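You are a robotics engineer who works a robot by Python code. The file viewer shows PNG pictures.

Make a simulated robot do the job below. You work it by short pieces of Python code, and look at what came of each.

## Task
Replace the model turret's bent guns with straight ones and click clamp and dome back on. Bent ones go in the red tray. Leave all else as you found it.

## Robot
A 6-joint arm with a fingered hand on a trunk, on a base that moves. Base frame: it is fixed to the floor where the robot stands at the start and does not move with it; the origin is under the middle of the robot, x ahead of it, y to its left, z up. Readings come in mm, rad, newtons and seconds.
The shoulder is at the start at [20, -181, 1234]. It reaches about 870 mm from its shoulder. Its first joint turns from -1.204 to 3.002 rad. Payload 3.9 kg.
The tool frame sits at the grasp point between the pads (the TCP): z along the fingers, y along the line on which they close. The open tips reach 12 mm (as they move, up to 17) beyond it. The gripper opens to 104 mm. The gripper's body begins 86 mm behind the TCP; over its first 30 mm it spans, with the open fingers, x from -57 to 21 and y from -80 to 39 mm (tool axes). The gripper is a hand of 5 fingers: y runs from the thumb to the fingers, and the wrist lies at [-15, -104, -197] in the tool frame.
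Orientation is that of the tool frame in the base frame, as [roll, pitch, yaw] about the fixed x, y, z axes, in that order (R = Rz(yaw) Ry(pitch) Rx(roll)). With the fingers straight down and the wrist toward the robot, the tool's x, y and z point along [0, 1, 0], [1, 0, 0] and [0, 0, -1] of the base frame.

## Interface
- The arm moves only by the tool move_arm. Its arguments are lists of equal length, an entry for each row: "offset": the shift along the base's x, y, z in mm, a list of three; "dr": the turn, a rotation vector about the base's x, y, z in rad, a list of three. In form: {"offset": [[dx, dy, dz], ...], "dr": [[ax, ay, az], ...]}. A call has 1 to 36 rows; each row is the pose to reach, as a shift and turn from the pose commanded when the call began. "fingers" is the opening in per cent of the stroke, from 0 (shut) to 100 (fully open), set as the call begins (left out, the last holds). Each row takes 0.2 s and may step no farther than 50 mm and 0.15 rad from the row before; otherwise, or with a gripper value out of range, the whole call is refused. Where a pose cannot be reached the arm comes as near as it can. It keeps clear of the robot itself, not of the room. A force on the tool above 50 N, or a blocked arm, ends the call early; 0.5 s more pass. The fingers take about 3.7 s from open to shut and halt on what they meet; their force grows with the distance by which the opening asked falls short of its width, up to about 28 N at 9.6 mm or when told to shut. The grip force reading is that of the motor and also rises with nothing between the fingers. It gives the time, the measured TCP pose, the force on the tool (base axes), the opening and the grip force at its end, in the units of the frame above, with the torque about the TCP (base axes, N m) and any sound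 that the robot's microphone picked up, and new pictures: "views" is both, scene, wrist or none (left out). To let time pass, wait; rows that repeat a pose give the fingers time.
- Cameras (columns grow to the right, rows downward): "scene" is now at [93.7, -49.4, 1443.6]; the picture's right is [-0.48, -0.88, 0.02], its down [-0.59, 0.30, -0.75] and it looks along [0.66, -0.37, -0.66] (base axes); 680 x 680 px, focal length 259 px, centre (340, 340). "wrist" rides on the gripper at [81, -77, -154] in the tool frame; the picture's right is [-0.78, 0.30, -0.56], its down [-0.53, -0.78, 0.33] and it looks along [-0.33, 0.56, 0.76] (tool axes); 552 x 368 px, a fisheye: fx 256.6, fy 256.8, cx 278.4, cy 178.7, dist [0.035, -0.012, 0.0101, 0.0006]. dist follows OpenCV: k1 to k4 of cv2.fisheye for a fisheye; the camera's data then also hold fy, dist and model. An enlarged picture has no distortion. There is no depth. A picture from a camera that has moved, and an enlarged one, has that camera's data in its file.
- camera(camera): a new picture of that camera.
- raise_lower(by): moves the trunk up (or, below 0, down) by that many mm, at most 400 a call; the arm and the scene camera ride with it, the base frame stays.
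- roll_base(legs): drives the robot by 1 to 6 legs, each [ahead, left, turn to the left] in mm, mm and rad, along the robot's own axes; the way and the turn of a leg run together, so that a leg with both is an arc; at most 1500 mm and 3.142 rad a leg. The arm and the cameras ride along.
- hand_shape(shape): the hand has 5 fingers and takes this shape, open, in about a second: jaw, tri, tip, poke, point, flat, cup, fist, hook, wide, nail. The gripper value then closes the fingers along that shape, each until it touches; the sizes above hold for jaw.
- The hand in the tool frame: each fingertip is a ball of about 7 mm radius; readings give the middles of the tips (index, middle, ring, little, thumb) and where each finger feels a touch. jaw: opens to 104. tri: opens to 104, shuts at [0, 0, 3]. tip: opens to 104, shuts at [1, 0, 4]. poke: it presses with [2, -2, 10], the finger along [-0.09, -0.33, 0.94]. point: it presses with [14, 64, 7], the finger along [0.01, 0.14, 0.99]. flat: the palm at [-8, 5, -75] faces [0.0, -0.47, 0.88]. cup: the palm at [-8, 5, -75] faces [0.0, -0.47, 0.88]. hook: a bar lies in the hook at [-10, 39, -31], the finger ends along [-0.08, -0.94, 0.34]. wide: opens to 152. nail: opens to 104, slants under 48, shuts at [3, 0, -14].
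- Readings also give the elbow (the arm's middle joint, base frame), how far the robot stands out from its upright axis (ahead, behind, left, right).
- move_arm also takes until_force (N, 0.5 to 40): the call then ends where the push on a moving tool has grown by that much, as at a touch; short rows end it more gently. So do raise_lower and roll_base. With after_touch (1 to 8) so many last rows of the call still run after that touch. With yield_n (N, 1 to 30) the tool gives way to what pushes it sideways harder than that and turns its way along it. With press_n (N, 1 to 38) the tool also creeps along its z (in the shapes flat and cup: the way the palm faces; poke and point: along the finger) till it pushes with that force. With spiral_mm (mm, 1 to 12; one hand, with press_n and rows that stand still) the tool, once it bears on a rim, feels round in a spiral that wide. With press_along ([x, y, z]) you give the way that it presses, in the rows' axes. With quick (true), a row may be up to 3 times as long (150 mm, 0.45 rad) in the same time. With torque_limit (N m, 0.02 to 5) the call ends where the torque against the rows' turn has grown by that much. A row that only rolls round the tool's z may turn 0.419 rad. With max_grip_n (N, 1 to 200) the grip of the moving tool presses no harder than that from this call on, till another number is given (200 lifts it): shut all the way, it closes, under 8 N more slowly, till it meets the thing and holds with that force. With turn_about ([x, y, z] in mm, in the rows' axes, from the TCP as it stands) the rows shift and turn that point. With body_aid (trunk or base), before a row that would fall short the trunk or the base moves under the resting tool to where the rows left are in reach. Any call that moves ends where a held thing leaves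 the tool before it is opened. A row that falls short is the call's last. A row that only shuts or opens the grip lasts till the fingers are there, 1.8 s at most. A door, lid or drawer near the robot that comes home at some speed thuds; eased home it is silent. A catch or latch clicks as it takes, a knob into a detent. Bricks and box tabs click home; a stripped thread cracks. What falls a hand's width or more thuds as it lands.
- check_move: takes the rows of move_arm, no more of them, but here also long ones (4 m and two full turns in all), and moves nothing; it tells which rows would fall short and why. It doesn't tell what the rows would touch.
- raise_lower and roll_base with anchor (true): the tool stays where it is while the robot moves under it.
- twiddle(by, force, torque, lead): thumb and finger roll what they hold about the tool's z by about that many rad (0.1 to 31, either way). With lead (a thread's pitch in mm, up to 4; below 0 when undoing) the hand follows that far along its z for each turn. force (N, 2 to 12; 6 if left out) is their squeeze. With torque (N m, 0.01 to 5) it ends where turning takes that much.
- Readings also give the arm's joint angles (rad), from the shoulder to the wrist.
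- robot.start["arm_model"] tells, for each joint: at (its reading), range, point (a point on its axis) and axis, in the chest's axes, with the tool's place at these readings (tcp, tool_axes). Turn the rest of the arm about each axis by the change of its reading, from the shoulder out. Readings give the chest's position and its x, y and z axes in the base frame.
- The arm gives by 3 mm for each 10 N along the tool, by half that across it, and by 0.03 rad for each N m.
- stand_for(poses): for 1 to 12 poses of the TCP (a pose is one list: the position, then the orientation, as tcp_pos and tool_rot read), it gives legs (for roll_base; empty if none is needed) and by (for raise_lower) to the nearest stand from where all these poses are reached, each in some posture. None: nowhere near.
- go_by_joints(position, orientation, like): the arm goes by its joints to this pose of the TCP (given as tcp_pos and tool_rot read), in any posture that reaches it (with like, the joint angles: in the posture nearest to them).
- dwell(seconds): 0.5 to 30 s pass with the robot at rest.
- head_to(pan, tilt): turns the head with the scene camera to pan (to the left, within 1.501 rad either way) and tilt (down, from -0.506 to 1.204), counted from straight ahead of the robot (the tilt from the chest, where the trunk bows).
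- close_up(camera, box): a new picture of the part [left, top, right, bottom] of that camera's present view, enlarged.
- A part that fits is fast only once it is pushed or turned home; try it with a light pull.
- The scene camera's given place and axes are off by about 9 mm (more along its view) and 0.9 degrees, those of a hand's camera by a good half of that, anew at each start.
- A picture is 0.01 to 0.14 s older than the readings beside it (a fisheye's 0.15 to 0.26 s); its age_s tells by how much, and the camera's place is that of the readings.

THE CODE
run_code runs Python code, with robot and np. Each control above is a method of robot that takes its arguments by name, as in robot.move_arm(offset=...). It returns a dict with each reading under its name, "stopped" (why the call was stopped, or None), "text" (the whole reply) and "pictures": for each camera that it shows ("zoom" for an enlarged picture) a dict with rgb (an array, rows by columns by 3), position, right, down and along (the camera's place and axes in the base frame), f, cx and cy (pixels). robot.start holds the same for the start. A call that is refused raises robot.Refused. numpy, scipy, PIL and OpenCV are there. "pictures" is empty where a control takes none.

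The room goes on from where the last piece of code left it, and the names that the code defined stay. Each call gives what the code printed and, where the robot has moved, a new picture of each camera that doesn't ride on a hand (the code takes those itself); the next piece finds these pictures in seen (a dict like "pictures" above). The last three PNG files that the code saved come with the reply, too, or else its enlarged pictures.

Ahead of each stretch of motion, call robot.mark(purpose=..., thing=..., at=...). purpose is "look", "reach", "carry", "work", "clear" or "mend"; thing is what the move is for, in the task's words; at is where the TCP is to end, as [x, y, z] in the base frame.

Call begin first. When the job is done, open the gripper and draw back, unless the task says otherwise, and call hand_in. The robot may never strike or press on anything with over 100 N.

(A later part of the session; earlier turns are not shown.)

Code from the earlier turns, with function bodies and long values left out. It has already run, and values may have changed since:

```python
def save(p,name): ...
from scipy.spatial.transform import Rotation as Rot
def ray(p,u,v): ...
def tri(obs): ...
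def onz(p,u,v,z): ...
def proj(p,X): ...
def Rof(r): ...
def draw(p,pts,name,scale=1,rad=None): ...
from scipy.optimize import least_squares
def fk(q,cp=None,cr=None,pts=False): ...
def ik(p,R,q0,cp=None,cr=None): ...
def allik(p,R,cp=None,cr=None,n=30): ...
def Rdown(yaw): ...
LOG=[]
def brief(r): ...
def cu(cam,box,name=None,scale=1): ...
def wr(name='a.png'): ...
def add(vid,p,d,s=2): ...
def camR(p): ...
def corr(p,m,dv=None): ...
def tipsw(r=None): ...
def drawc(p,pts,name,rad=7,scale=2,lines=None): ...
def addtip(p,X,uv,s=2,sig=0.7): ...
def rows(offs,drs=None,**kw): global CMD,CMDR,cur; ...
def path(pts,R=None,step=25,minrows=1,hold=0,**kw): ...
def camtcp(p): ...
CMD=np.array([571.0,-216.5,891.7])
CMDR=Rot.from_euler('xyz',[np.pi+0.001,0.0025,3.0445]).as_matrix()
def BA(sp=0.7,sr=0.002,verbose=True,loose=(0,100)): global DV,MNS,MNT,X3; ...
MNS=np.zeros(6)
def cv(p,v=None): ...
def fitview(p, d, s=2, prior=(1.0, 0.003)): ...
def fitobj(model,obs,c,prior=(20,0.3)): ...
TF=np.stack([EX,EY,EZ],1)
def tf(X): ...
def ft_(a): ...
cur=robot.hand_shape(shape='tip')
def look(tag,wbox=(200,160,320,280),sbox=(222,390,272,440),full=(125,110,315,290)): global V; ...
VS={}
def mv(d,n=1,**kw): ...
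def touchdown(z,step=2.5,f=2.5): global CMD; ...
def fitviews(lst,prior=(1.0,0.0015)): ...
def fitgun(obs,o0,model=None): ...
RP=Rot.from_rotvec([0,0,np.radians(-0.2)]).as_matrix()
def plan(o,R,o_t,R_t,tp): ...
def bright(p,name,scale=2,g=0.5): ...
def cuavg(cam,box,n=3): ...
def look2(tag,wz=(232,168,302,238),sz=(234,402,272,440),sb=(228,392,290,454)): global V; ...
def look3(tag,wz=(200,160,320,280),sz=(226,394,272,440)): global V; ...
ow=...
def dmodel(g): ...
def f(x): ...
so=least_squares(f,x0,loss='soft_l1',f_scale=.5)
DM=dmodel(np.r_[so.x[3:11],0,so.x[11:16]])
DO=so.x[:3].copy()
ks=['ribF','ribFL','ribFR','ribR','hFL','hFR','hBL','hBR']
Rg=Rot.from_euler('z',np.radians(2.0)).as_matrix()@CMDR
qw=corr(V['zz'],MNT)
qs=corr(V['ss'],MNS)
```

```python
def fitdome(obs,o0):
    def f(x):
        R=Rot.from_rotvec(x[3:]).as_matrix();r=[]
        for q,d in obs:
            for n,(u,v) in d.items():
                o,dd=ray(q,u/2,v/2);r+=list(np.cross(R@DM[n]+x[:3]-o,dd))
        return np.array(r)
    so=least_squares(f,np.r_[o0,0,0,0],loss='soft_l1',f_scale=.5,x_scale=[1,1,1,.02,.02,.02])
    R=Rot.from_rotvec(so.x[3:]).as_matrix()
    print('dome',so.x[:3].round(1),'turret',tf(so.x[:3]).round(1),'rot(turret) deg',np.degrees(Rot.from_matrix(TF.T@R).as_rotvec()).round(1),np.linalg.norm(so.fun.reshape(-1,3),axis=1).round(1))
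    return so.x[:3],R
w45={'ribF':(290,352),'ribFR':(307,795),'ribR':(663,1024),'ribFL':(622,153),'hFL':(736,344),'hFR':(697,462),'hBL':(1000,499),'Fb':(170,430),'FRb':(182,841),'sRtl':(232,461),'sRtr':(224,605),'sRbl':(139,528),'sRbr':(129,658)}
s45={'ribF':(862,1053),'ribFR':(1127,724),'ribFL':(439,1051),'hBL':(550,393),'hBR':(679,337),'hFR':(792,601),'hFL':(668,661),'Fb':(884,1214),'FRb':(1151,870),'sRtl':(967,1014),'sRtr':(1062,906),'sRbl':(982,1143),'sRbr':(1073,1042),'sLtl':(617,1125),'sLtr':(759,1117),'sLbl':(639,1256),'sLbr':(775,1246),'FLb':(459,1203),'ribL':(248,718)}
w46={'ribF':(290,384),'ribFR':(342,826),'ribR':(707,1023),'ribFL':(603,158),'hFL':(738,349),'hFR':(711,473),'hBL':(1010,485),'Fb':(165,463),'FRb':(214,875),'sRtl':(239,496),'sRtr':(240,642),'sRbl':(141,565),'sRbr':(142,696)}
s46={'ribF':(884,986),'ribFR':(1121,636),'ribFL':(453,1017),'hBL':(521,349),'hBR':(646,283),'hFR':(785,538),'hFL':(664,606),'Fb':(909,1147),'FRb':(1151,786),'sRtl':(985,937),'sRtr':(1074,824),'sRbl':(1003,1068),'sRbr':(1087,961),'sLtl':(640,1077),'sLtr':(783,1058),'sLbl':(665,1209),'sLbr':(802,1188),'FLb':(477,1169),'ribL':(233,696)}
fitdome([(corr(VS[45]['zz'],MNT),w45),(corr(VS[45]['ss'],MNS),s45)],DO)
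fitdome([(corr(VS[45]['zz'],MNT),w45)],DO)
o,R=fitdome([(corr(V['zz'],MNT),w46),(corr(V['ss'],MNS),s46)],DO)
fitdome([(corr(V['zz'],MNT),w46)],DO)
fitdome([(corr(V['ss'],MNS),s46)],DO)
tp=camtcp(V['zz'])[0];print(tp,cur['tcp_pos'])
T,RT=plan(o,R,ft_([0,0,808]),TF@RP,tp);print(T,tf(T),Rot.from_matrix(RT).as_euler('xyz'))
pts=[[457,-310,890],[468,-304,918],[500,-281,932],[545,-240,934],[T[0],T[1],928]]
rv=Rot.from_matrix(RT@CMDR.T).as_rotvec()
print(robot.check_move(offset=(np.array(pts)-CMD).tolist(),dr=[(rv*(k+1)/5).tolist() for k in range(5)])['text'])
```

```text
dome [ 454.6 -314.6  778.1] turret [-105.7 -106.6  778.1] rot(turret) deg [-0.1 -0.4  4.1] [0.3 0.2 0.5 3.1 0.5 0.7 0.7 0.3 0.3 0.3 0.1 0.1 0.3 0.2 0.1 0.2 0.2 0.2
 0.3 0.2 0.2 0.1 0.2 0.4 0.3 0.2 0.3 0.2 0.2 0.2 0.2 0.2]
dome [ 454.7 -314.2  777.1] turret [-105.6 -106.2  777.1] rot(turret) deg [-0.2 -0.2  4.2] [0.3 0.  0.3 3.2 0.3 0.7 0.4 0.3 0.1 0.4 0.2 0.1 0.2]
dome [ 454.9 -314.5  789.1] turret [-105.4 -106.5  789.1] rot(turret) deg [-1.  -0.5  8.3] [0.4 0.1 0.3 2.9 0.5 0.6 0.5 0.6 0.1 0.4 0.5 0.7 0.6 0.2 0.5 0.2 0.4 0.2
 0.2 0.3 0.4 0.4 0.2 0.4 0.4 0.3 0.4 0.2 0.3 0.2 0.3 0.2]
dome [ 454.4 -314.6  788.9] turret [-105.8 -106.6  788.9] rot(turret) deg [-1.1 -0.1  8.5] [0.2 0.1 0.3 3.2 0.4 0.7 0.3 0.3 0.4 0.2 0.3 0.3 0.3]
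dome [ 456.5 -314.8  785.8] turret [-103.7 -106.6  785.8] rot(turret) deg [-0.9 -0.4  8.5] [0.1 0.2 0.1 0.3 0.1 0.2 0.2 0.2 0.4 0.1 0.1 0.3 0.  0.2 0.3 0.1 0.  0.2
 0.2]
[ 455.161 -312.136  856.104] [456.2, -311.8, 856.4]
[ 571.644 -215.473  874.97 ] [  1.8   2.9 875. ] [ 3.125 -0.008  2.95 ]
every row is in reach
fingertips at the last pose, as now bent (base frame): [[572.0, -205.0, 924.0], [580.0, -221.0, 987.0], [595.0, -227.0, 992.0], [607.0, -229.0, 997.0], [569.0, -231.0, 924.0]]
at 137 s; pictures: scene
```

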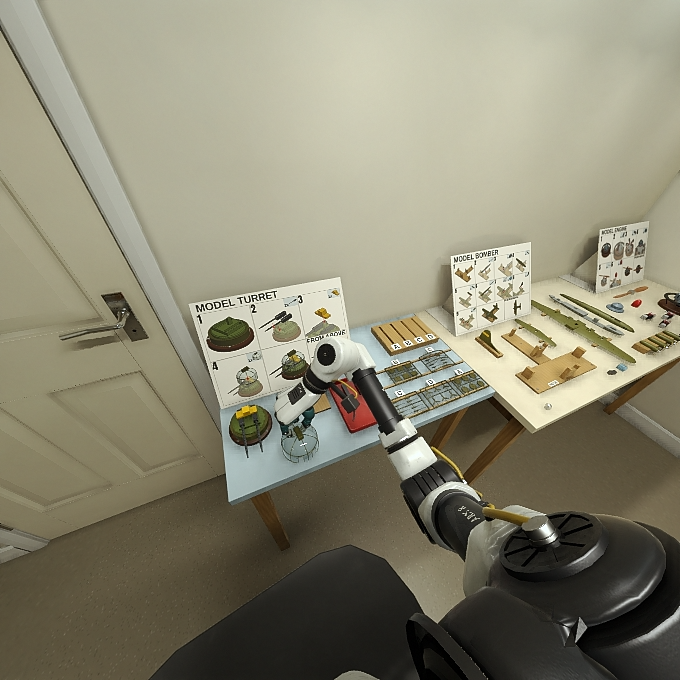

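```python
robot.mark(purpose='carry',thing='dome',at=[round(T[0],1),round(T[1],1),875])
P=[[457,-310,872],[459,-309,892],[465,-305,911],[477,-297,925],[494,-284,932],[514,-267,935],[534,-249,935],[551,-234,934],[563,-223,932],[569.5,-217.5,928],[T[0],T[1],921],[T[0],T[1],914],[T[0],T[1],909]]
RT1=Rot.from_euler('z',np.radians(0.7)).as_matrix()@RT
path(P,R=RT1,step=40,hold=2)
look3(47,wz=(175,160,305,290),sz=(222,388,277,443))
```

```text
{'stopped': None, 'time': 140.4, 'tcp_pos': [570.8, -215.3, 909.3], 'tool_rot': [3.122, -0.011, 2.963], 'wrist_force': [0.6, -0.1, -0.7], 'wrist_torque': [-0.01, 0.02, 0.0], 'finger_gap': 11.4, 'grasp_force': 12.0}
   mean force: [-0.12, -0.28, -0.17] | fingertips: [[1.4, 11.2, 4.0], [-9.2, -2.3, -59.4], [-25.8, -4.7, -65.9], [-37.1, -5.3, -70.4], [-1.5, -15.2, 2.6]] | touch: [[2.3, 13.0, 10.8], -, -, -, [0.4, -12.9, 6.6]] | joint angles: [0.688, 0.049, 0.0, 1.272, -2.433, 1.754, 1.922] | joints allow a turn about the tool's z of: [0.873, -0.698]
   CMD [ 571.6 -215.5  909. ]
at 140 s; pictures: scene, a.png, b.png
```

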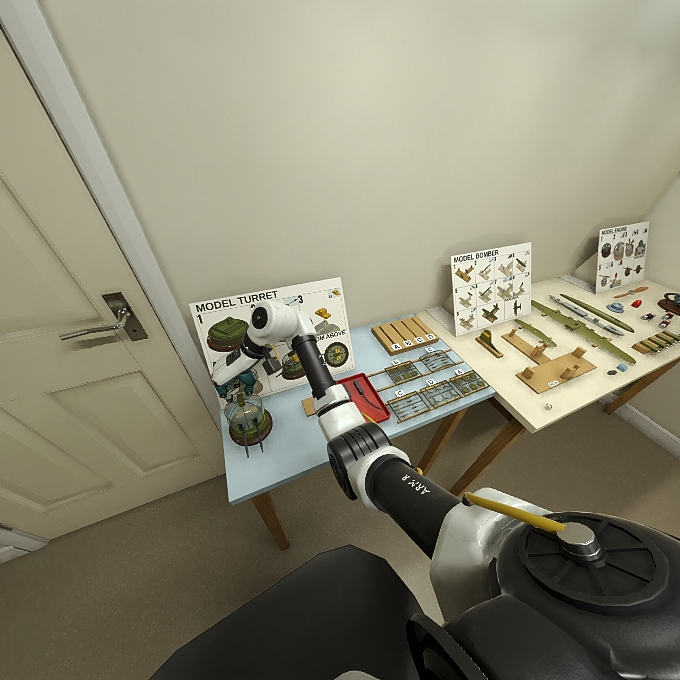

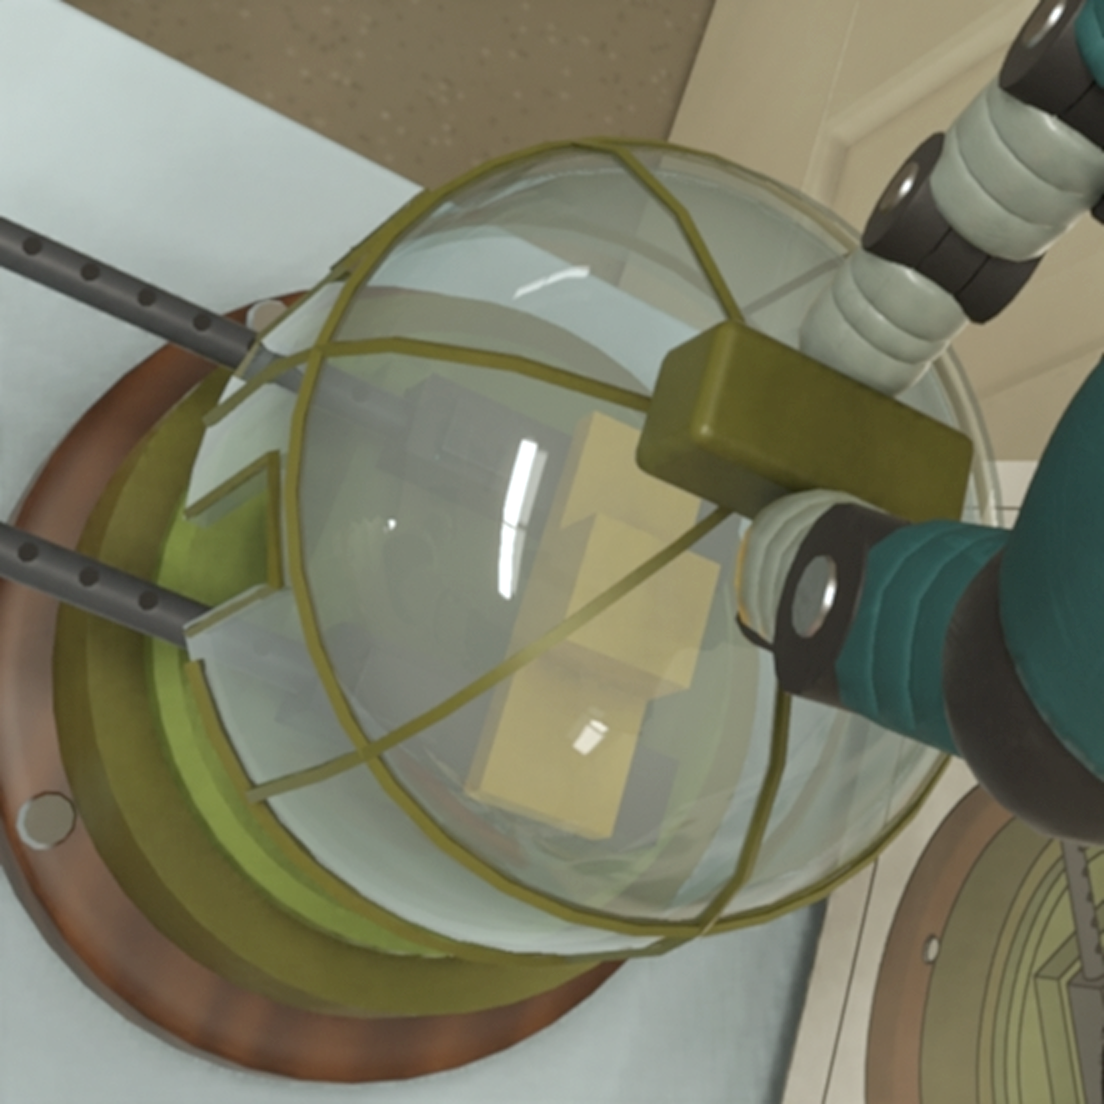

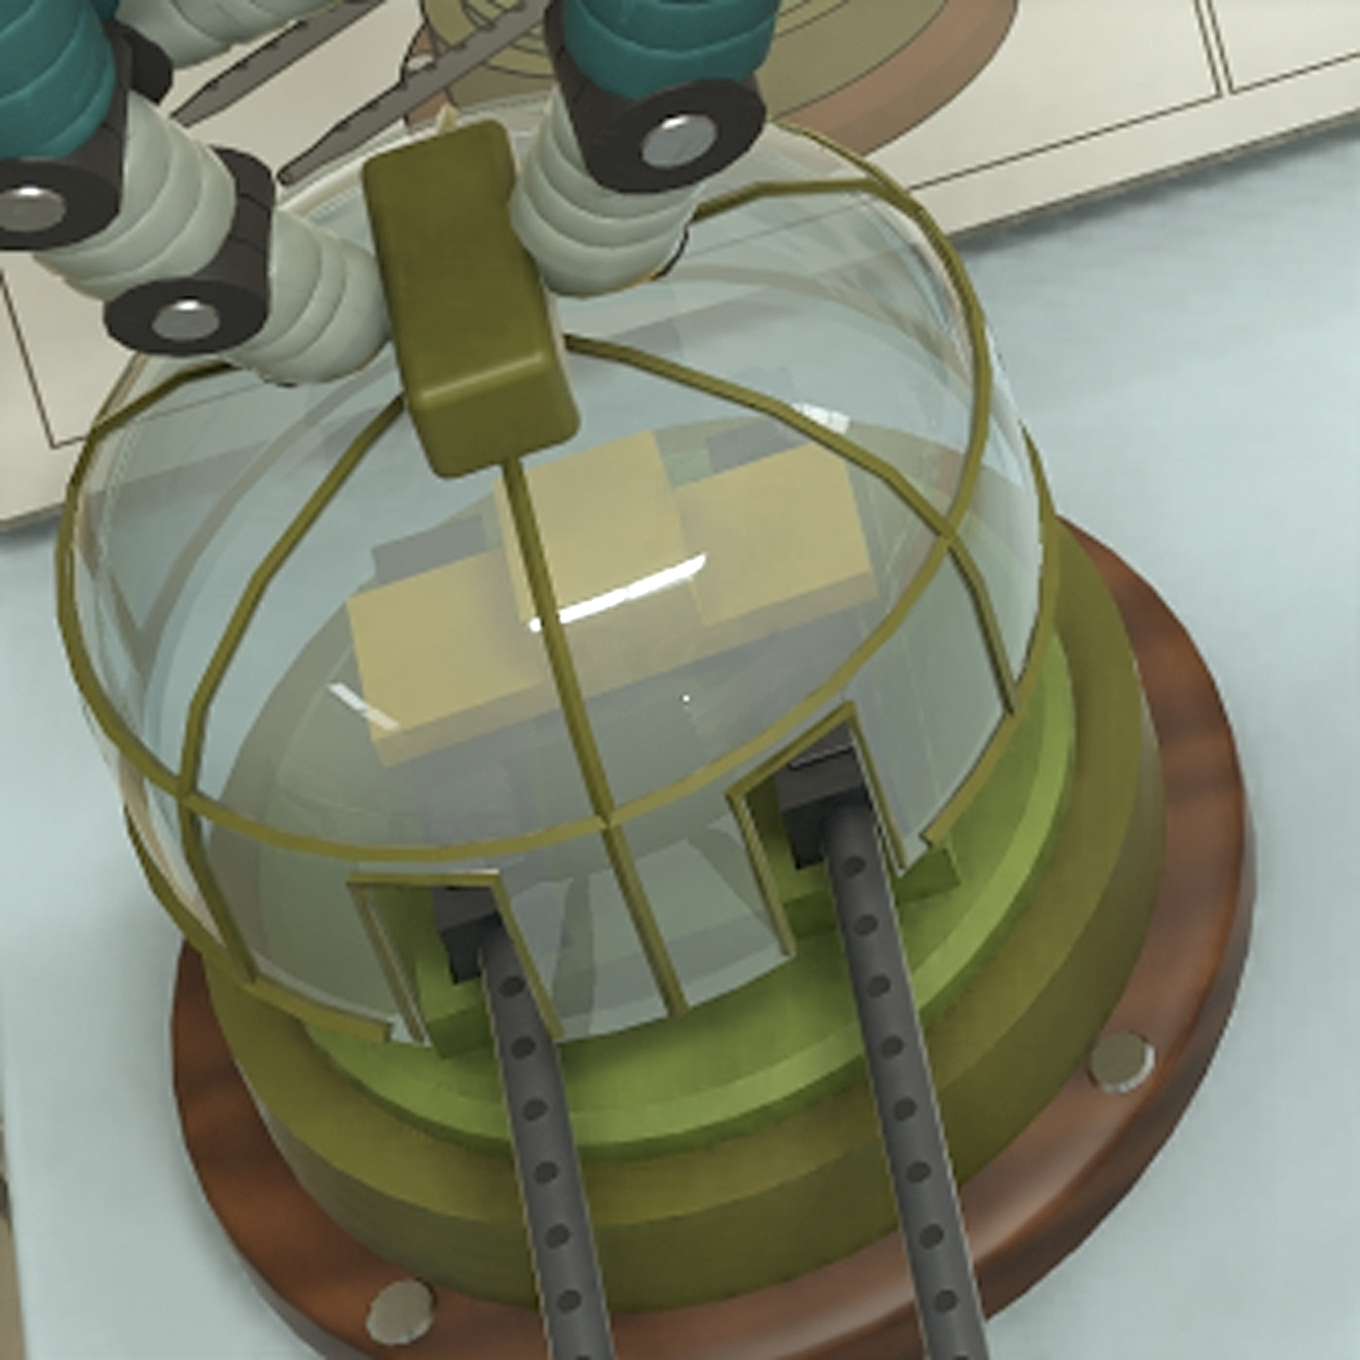

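```python
for s_,a,b in(('l','hl10','hl9'),('r','hr10','hr9')):
    for k in range(3,9): X3[f'h{s_}{k}']=X3[a]+(TF@RP)[:,0]*(-7.1)*(10-k)
wref={'s2':(46,820),'hl10':(359,397),'hl7':(202,321),'hl6':(147,297),'hl4':(31,245),'hr10':(264,645),'hr8':(149,600),'hr6':(28,552),'wBR':(612,836),'wFR':(481,793),'wFL':(594,411),'kFL':(598,513),'kBL':(719,563),'kBR':(690,687)}
sref={'s1':(400,1311),'s2':(1119,1062),'hl10':(511,986),'hl9':(523,1047),'hl6':(557,1236),'hr10':(853,864),'hr9':(866,924),'hr6':(904,1108),'wBL':(346,601),'wFL':(375,740),'wBR':(840,441),'wFR':(871,571),'kBL':(494,481),'kBR':(653,431),'kFRb':(706,625),'pFRb':(957,882)}
w47={'ribF':(320,352),'ribFR':(370,753),'ribR':(703,930),'hFL':(728,319),'hFR':(704,432),'hBL':(975,441),'Fb':(206,422),'FRb':(252,797),'sRtl':(273,454),'sRtr':(274,587),'sRbl':(186,515),'sRbr':(186,635)}
s47={'ribF':(606,820),'ribFR':(946,539),'ribFL':(187,795),'hBL':(362,160),'hBR':(503,116),'hFR':(555,354),'hFL':(412,399),'Fb':(680,1015),'FRb':(1011,714),'sRtl':(732,797),'sRtr':(848,704),'sRbl':(789,953),'sRbr':(901,868),'sLtl':(352,879),'sLtr':(495,877),'sLbl':(419,1040),'sLbr':(559,1036),'FLb':(251,981)}
dv=fitviews([(V['zz'],wref,2),(V['ss'],sref,2)])
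dw=fitviews([(V['zz'],wref,2)]);ds=fitviews([(V['ss'],sref,2)])
o0=ft_([0,0,842])
fitdome([(corr(V['zz'],MNT,dv),w47),(corr(V['ss'],MNS,dv),s47)],o0)
fitdome([(corr(V['zz'],MNT,dw),w47)],o0)
fitdome([(corr(V['ss'],MNS,ds),s47)],o0)
o,R=fitdome([(corr(V['zz'],MNT,dw),w47),(corr(V['ss'],MNS,ds),s47)],o0)
tp=camtcp(V['zz'])[0];print(tp,cur['tcp_pos'])
T,RT=plan(o,R,ft_([0,0,808]),TF@RP,tp);print(T,tf(T),Rot.from_matrix(RT).as_euler('xyz'))
```

```text
view corr [-0.4  0.2  0.5] [ 0.8 -0.  -2. ] [1.7 2.4 0.5 0.4 2.1 1.3 1.  1.4 3.  4.9 4.2 2.  3.3 2.2 0.4 0.7 0.5 0.3
 0.3 0.3 0.2 0.5 1.1 1.3 0.6 1.2 0.1 0.3 1.2 0.8]
view corr [-0.3  0.2  0.5] [ 1.   0.3 -2. ] [1.8 2.4 0.5 0.4 2.  1.4 1.  1.4 2.9 4.9 4.3 2.  3.3 2.1]
view corr [-0.1 -0.   0.2] [ 0.  -0.1 -0.2] [0.4 0.5 0.4 0.3 0.4 0.4 0.3 0.4 1.3 1.4 0.5 1.1 0.2 0.5 1.2 0.8]
dome [ 568.1 -216.3  843.6] turret [ -1.7   1.7 843.6] rot(turret) deg [0.4 0.  1.1] [0.4 0.4 0.7 0.7 0.5 1.1 0.3 0.4 0.2 0.4 0.2 0.4 0.4 0.6 0.5 0.4 0.4 0.4
 0.5 0.2 0.7 0.2 0.5 0.6 0.5 0.3 0.1 0.3 0.5 0.5]
dome [ 568.4 -215.5  840.6] turret [ -1.4   2.6 840.6] rot(turret) deg [0.1 0.7 1.4] [0.2 0.2 0.3 0.3 0.7 0.3 0.1 0.3 0.3 0.5 0.  0.2]
dome [ 572.3 -216.1  837.4] turret [  2.5   2.4 837.4] rot(turret) deg [0.3 0.4 1.2] [0.2 0.4 0.2 0.1 0.2 0.5 0.6 0.3 0.3 0.6 0.2 0.4 0.2 0.3 0.3 0.1 0.2 0.2]
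dome [ 568.1 -216.3  843.5] turret [ -1.7   1.7 843.5] rot(turret) deg [0.3 0.1 1.1] [0.4 0.4 0.6 0.7 0.5 1.1 0.3 0.4 0.2 0.4 0.1 0.4 0.4 0.7 0.5 0.5 0.4 0.4
 0.5 0.3 0.7 0.2 0.5 0.7 0.6 0.3 0.1 0.4 0.6 0.5]
[ 570.209 -215.063  907.958] [570.8, -215.3, 909.3]
[ 573.138 -217.064  873.495] [  3.4   1.5 873.5] [ 3.13  -0.007  2.939]
at 140 s; pictures: none, as the robot has not moved
```

```python
for d in (w45,w46,ow): d.pop('ribFL',None)
sets=[[(corr(V['zz'],MNT,dw),w47),(corr(V['ss'],MNS,ds),s47)],[(corr(VS[45]['zz'],MNT),w45)],[(corr(VS[45]['ss'],MNS),s45)],[(corr(VS[46]['zz'],MNT),w46)],[(corr(VS[46]['ss'],MNS),s46)],[(corr(VS[43]['zz'],MNT),ow)]]
g0=np.r_[so.x[3:11],so.x[11:16]]
def f(x):
    M=dmodel(np.r_[x[:8],0,x[8:13]]);r=[]
    for i,S in enumerate(sets):
        p=x[13+6*i:19+6*i];R=Rot.from_rotvec(p[3:]).as_matrix()
        for q,d in S:
            for n,(u,v) in d.items():
                o_,dd=ray(q,u/2,v/2);r+=list(np.cross(R@M[n]+p[:3]-o_,dd)*(0.4 if n[0]=='h' else 1))
    return np.array(r)
x0=np.r_[g0,o,0,0,-.07,*[np.r_[DO,0,0,0] for i in range(5)]]
s2=least_squares(f,x0,loss='soft_l1',f_scale=.4);print(s2.x[:13].round(2),g0.round(2));print(np.sqrt((s2.fun**2).mean()*3))
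DM=dmodel(np.r_[s2.x[:8],0,s2.x[8:13]])
print(tf(s2.x[13:16]),np.degrees(Rot.from_matrix(TF.T@Rot.from_rotvec(s2.x[16:19]).as_matrix()).as_rotvec()))
for n in w47:
    if n in s47:
        X,e=tri([(sets[0][0][0],w47[n][0]/2,w47[n][1]/2),(sets[0][1][0],s47[n][0]/2,s47[n][1]/2)]);print(n,tf(X).round(1),e)
o,R=fitdome(sets[0],o0)
print(np.array([tf(X3[k])-DM[k] for k in ks]).round(1))
```

```text
[ 43.64  31.73 125.3   70.49  15.22   6.29  64.82  45.33   1.38  10.88
  23.07  29.09  44.82] [ 44.13  32.55 125.16  70.71  15.46   6.52  65.79  45.81   1.39  10.94
  23.37  29.95  45.22]
0.19542090654791308
[ -2.3   1.6 844.1] [0.196 0.489 1.208]
ribF [-45.3   0.7 875.8] [0.3, 0.3]
ribFR [-26.1 -34.4 875.3] [0.1, 0.1]
hFL [-17.2   7.2 909.4] [0.5, 0.5]
hFR [-17.3  -5.5 910.4] [0.1, 0.1]
hBL [ 13.9   8.3 907.8] [0.4, 0.4]
Fb [-47.6   0.5 843.9] [0.1, 0.1]
FRb [-27.3 -35.7 844.9] [0.2, 0.2]
sRtl [-45.3 -10.2 873. ] [0.1, 0.1]
sRtr [-40.3 -22.5 874.1] [0.4, 0.4]
sRbl [-45.7 -10.4 845.1] [0.1, 0.1]
sRbr [-40.5 -22.3 844.8] [0.3, 0.3]
dome [ 567.5 -216.4  844.1] turret [ -2.3   1.6 844.1] rot(turret) deg [0.2 0.6 1.2] [0.3 0.1 0.1 0.5 0.4 0.5 0.5 0.1 0.3 0.5 0.3 0.3 0.3 0.3 0.1 0.4 0.3 0.4
 0.5 0.3 0.4 0.3 0.3 0.3 0.2 0.1 0.1 0.3 0.2 0.1]
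[[  0.4   0.5 809. ]
 [ -0.8  -0.2 810.5]
 [  0.1   0.1 809.1]
 [  1.6   0.8 807.2]
 [ -0.3   0.3 809.1]
 [  1.3   1.6 806.1]
 [  1.1   0.8 807.9]
 [  1.8   1.2 805.9]]
at 140 s; pictures: none, as the robot has not moved
```

```python
T,RT=plan(o,R,ft_([0,0,809]),TF@RP,tp);print(T,tf(T),Rot.from_matrix(RT).as_euler('xyz'))
robot.mark(purpose='carry',thing='dome',at=T.round(1).tolist())
P=np.array([[T[0],T[1],z] for z in (904,899.5,895,890.5,886,886,886)])
rv=Rot.from_matrix(RT@CMDR.T).as_rotvec()
rows(P-CMD,[rv]*len(P),until_force=2.5)
if cur['stopped']: CMD[:2]=T[:2]
look3(48,wz=(175,160,305,290),sz=(222,388,277,443))
```

```text
[ 573.217 -217.072  873.899] [  3.5   1.5 873.9] [3.127 0.002 2.938]
{'stopped': None, 'time': 142.0, 'tcp_pos': [572.3, -217.8, 886.6], 'tool_rot': [3.124, 0.002, 2.941], 'wrist_force': [-0.3, -0.7, 0.3], 'wrist_torque': [-0.01, 0.0, 0.0], 'finger_gap': 11.4, 'grasp_force': 11.9}
   mean force: [0.5, 0.1, -0.65] | fingertips: [[1.4, 11.2, 4.0], [-9.2, -2.3, -59.4], [-25.8, -4.7, -65.9], [-37.1, -5.3, -70.4], [-1.5, -15.2, 2.6]] | touch: [[3.0, 11.8, 10.3], -, -, -, [0.8, -13.0, 7.1]] | joint angles: [0.656, 0.051, 0.0, 1.248, -2.443, 1.691, 1.895] | joints allow a turn about the tool's z of: [0.873, -1.222]
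   CMD [ 573.2 -217.1  886. ]
at 142 s; pictures: scene, a.png, b.png
```

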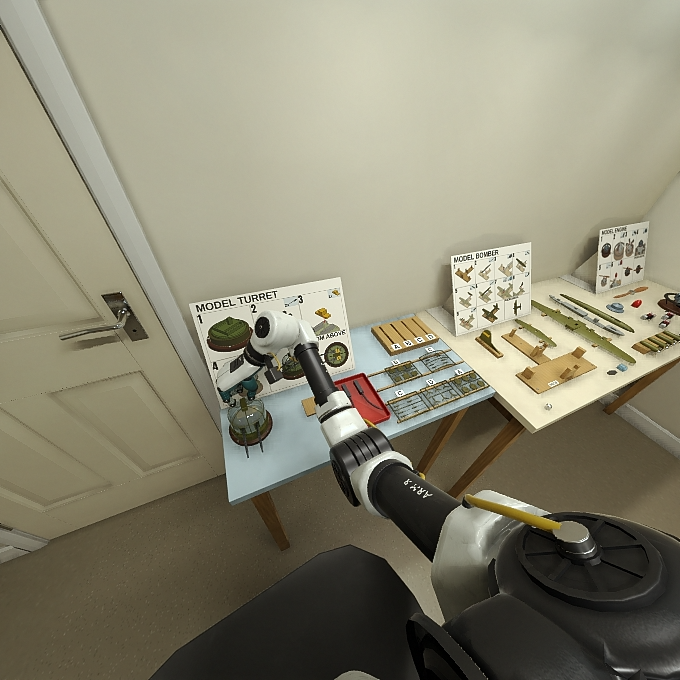

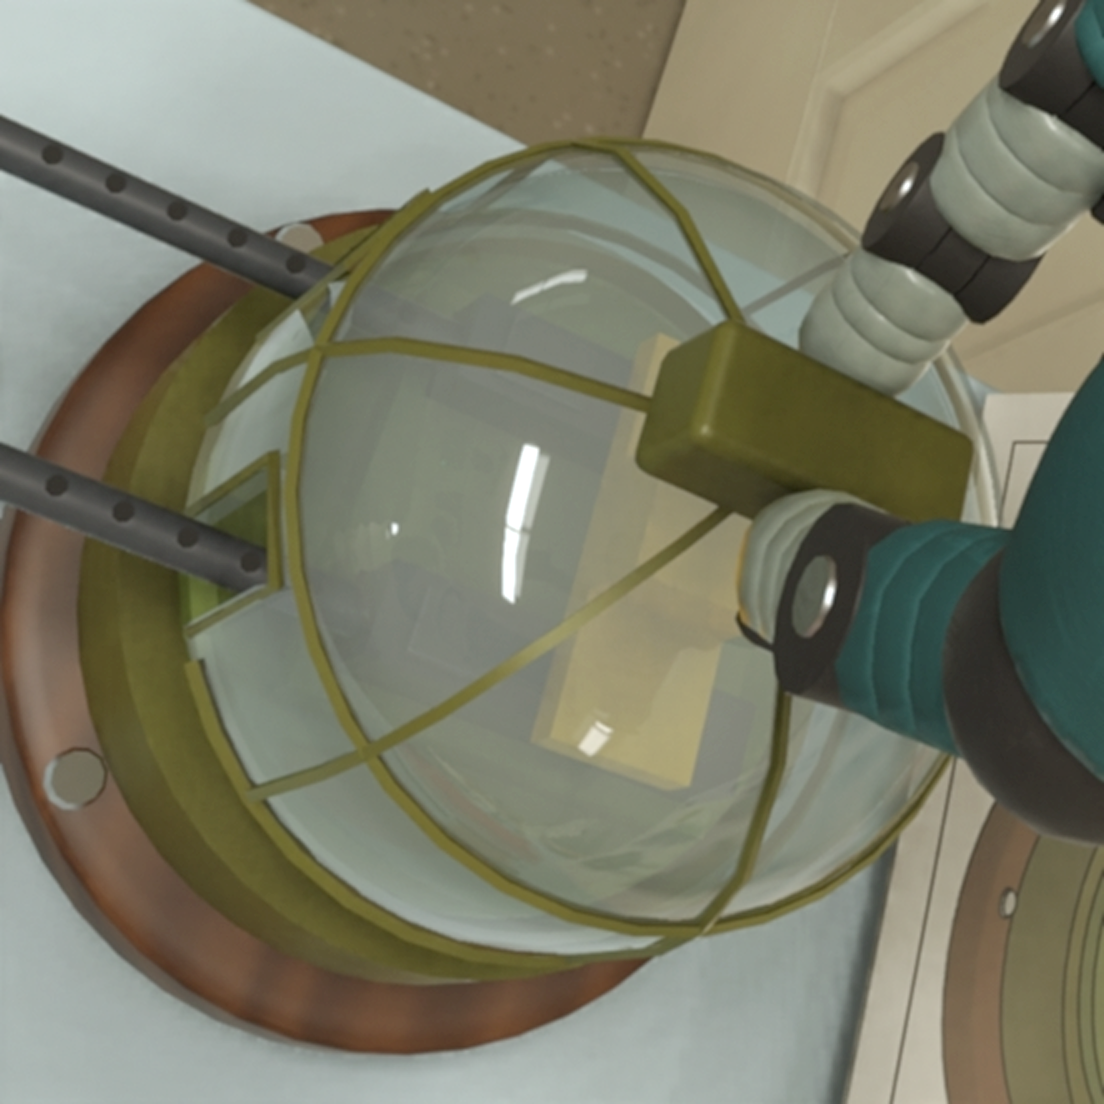

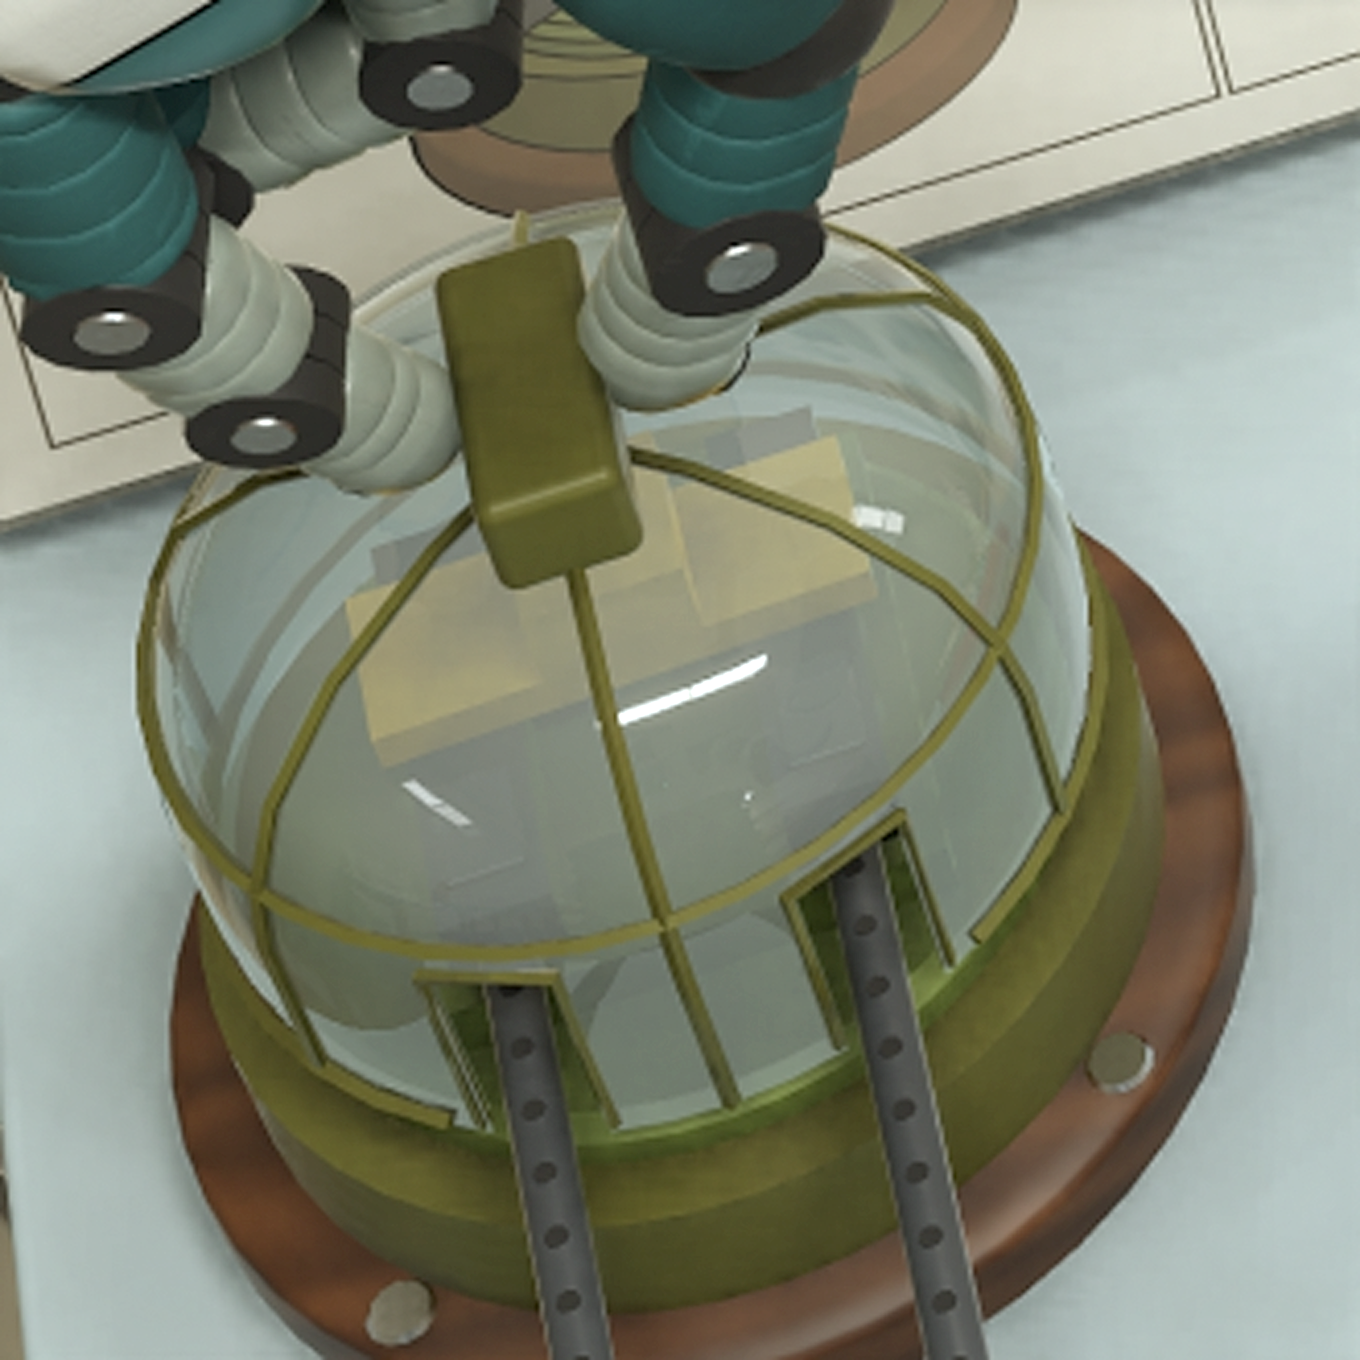

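```python
wref8={'s2':(75,778),'hl7':(296,263),'hl6':(237,236),'hl4':(116,182),'hl3':(52,153),'hr9':(250,562),'hr8':(188,537),'hr6':(57,485),'wBR':(690,786),'wFR':(549,739),'wFL':(662,334)}
s48={'ribF':(665,924),'ribFR':(997,649),'ribFL':(260,894),'hBL':(435,273),'hBR':(572,234),'hFR':(617,470),'hFL':(481,511),'Fb':(734,1107),'FRb':(1061,813),'sRtl':(786,901),'sRtr':(901,814),'sRbl':(839,1047),'sRbr':(950,965),'sLtl':(420,975),'sLtr':(556,976),'sLbl':(483,1125),'sLbr':(618,1125),'FLb':(323,1064)}
dw=fitviews([(V['zz'],wref8,2)])
ob=[(corr(V['zz'],MNT,dw),w47),(corr(V['ss'],MNS,ds),s48)]
fitdome(ob[:1],o0);fitdome(ob[1:],o0)
o,R=fitdome(ob,o0)
tp=camtcp(V['zz'])[0];print(tp,cur['tcp_pos'])
T,RT=plan(o,R,ft_([0,0,809]),TF@RP,tp);print(T,tf(T),Rot.from_matrix(RT).as_euler('xyz'))
```

```text
view corr [-1.7 -1.5  5.9] [0.2 0.6 4.4] [ 6.9 31.9 30.5 28.9 27.3  7.8  8.9 11.6  3.8  2.6  6.4]
dome [ 568.3 -220.   824.5] turret [ -1.2  -1.9 824.5] rot(turret) deg [-0.4  0.   0.5] [0.1 0.1 0.2 0.3 0.5 0.3 0.1 0.2 0.1 0.4 0.1 0.2]
dome [ 570.6 -218.9  820.5] turret [  1.   -0.6 820.5] rot(turret) deg [-0.1  0.2 -0.1] [0.1 0.3 0.3 0.4 0.3 0.4 0.6 0.4 0.2 0.4 0.2 0.3 0.2 0.2 0.1 0.2 0.2 0.3]
dome [ 569.3 -219.2  822.5] turret [ -0.3  -1.  822.5] rot(turret) deg [-0.3 -0.  -0. ] [0.5 0.5 0.8 0.2 0.6 0.3 0.8 0.6 0.6 0.8 0.6 0.7 0.3 0.5 0.2 0.3 0.3 0.4
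 0.6 0.3 0.5 0.3 0.4 0.4 0.5 0.1 0.1 0.4 0.3 0.1]
[ 572.234 -217.012  883.924] [572.3, -217.8, 886.6]
[ 573.567 -216.417  872.496] [  3.8   2.2 872.5] [3.123 0.001 2.935]
at 142 s; pictures: none, as the robot has not moved
```

```python
wref8={'s2':(75,778),'hl8':(296,263),'hl7':(237,236),'hl5':(116,182),'hl4':(52,153),'hr9':(250,562),'hr8':(188,537),'hr6':(57,485),'wBR':(690,786),'wFR':(549,739),'wFL':(662,334)}
dw=fitviews([(V['zz'],wref8,2)])
ob=[(corr(V['zz'],MNT,dw),w47),(corr(V['ss'],MNS,ds),s48)]
fitdome(ob[:1],o0);fitdome(ob[1:],o0)
o,R=fitdome(ob,o0)
T,RT=plan(o,R,ft_([0,0,809]),TF@RP,tp);print(T,tf(T),Rot.from_matrix(RT).as_euler('xyz'),CMD)
for c,r in LOG[-16:-6]: print(c.round(1),r['tcp_pos'],r['wrist_force'],[l for l in r['text'].split('\n') if 'sound' in l or 'heard' in l or 'mean' in l or 'snap' in l])
```

```text
view corr [0.6 0.2 0.5] [ 0.6  0.3 -1.7] [2.2 0.2 0.6 1.1 1.7 0.5 0.7 1.3 2.6 2.8 3. ]
dome [ 571.1 -218.8  819.2] turret [  1.5  -0.5 819.2] rot(turret) deg [-0.4  0.   0.1] [0.1 0.1 0.2 0.3 0.5 0.3 0.1 0.2 0.1 0.4 0.1 0.2]
dome [ 570.6 -218.9  820.5] turret [  1.   -0.6 820.5] rot(turret) deg [-0.1  0.2 -0.1] [0.1 0.3 0.3 0.4 0.3 0.4 0.6 0.4 0.2 0.4 0.2 0.3 0.2 0.2 0.1 0.2 0.2 0.3]
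dome [ 571.  -218.9  820.1] turret [  1.4  -0.5 820.1] rot(turret) deg [-0.1 -0.1 -0. ] [0.2 0.2 0.2 0.5 0.4 0.5 0.4 0.2 0.2 0.4 0.2 0.2 0.2 0.2 0.2 0.4 0.3 0.6
 0.8 0.3 0.2 0.3 0.2 0.3 0.2 0.1 0.1 0.3 0.2 0.2]
[ 571.978 -216.53   874.865] [  2.2   1.9 874.9] [3.126 0.    2.934] [ 573.217 -217.072  886.   ]
[ 548. -316.  812.] [547.3, -315.8, 810.6] [-0.4, -0.1, 0.0] []
[ 549.9 -316.2  797.3] [549.0, -317.9, 797.6] [-0.4, -0.1, 0.4] []
[ 549.9 -316.2  797.3] [548.9, -318.1, 797.7] [-0.6, 0.9, 0.8] ['mean force: [0.04, 0.17, 0.6]']
[ 576. -222.  870.] [576.0, -222.5, 870.5] [-0.2, -0.3, -0.6] ['mean force: [0.39, 0.35, -0.14]']
[ 581.6 -215.6  862.4] [581.0, -215.3, 862.7] [0.0, 0.0, -0.3] ['mean force: [-0.14, 0.21, 0.12]']
[ 581.3 -215.5  852. ] [581.6, -216.2, 852.9] [-0.5, 0.2, 1.8] []
[ 581.3 -215.5  847.5] [581.0, -215.4, 851.8] [-1.3, -0.9, 9.2] ['heard: snap']
[ 581.3 -215.5  852.6] [580.8, -215.9, 852.2] [2.5, -1.0, -0.9] ['mean force: [1.88, -0.61, -0.2]']
[ 581.7 -215.6  853.7] [581.3, -216.8, 851.5] [-0.1, -0.2, -3.3] ['mean force: [0.45, -0.9, -2.13]']
[ 581.6 -217.1  853.4] [581.8, -217.2, 852.6] [0.4, 0.0, -0.2] ['mean force: [-0.26, 0.01, -0.38]']
at 142 s; pictures: none, as the robot has not moved
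```

```python
XY=[572.3,-216.6]
path([[*XY,883],[*XY,873]],step=[3,2],until_force=3);CMD[:2]=XY
look3(49,wz=(175,160,305,290),sz=(222,388,277,443))
```

```text
{'stopped': "stopped in row 7: the force on the tool changed by as much as was asked; the commanded pose now lies on the row's line, as far along as the tool got", 'time': 144.1, 'tcp_pos': [571.1, -216.6, 875.4], 'tool_rot': [3.122, -0.001, 2.941], 'wrist_force': [0.7, -0.2, -0.1], 'wrist_torque': [0.05, -0.04, -0.02], 'finger_gap': 11.3, 'grasp_force': 11.9}
   fingertips: [[1.4, 11.2, 4.0], [-9.2, -2.3, -59.4], [-25.8, -4.7, -65.9], [-37.1, -5.3, -70.4], [-0.9, -13.4, 3.2]] | touch: [[3.1, 11.6, 10.1], -, -, -, [-0.1, -13.2, 5.6]] | joint angles: [0.641, 0.051, 0.0, 1.237, -2.445, 1.672, 1.88] | joints allow a turn about the tool's z of: [0.873, -1.222] | heard: snap | stopped in row 7: the force on the tool changed by as much as was asked; the commanded pose now lies on the row's line, as far along as the tool got
   CMD [ 571.1 -216.6  875.4]
at 144 s; pictures: scene, a.png, b.png
```

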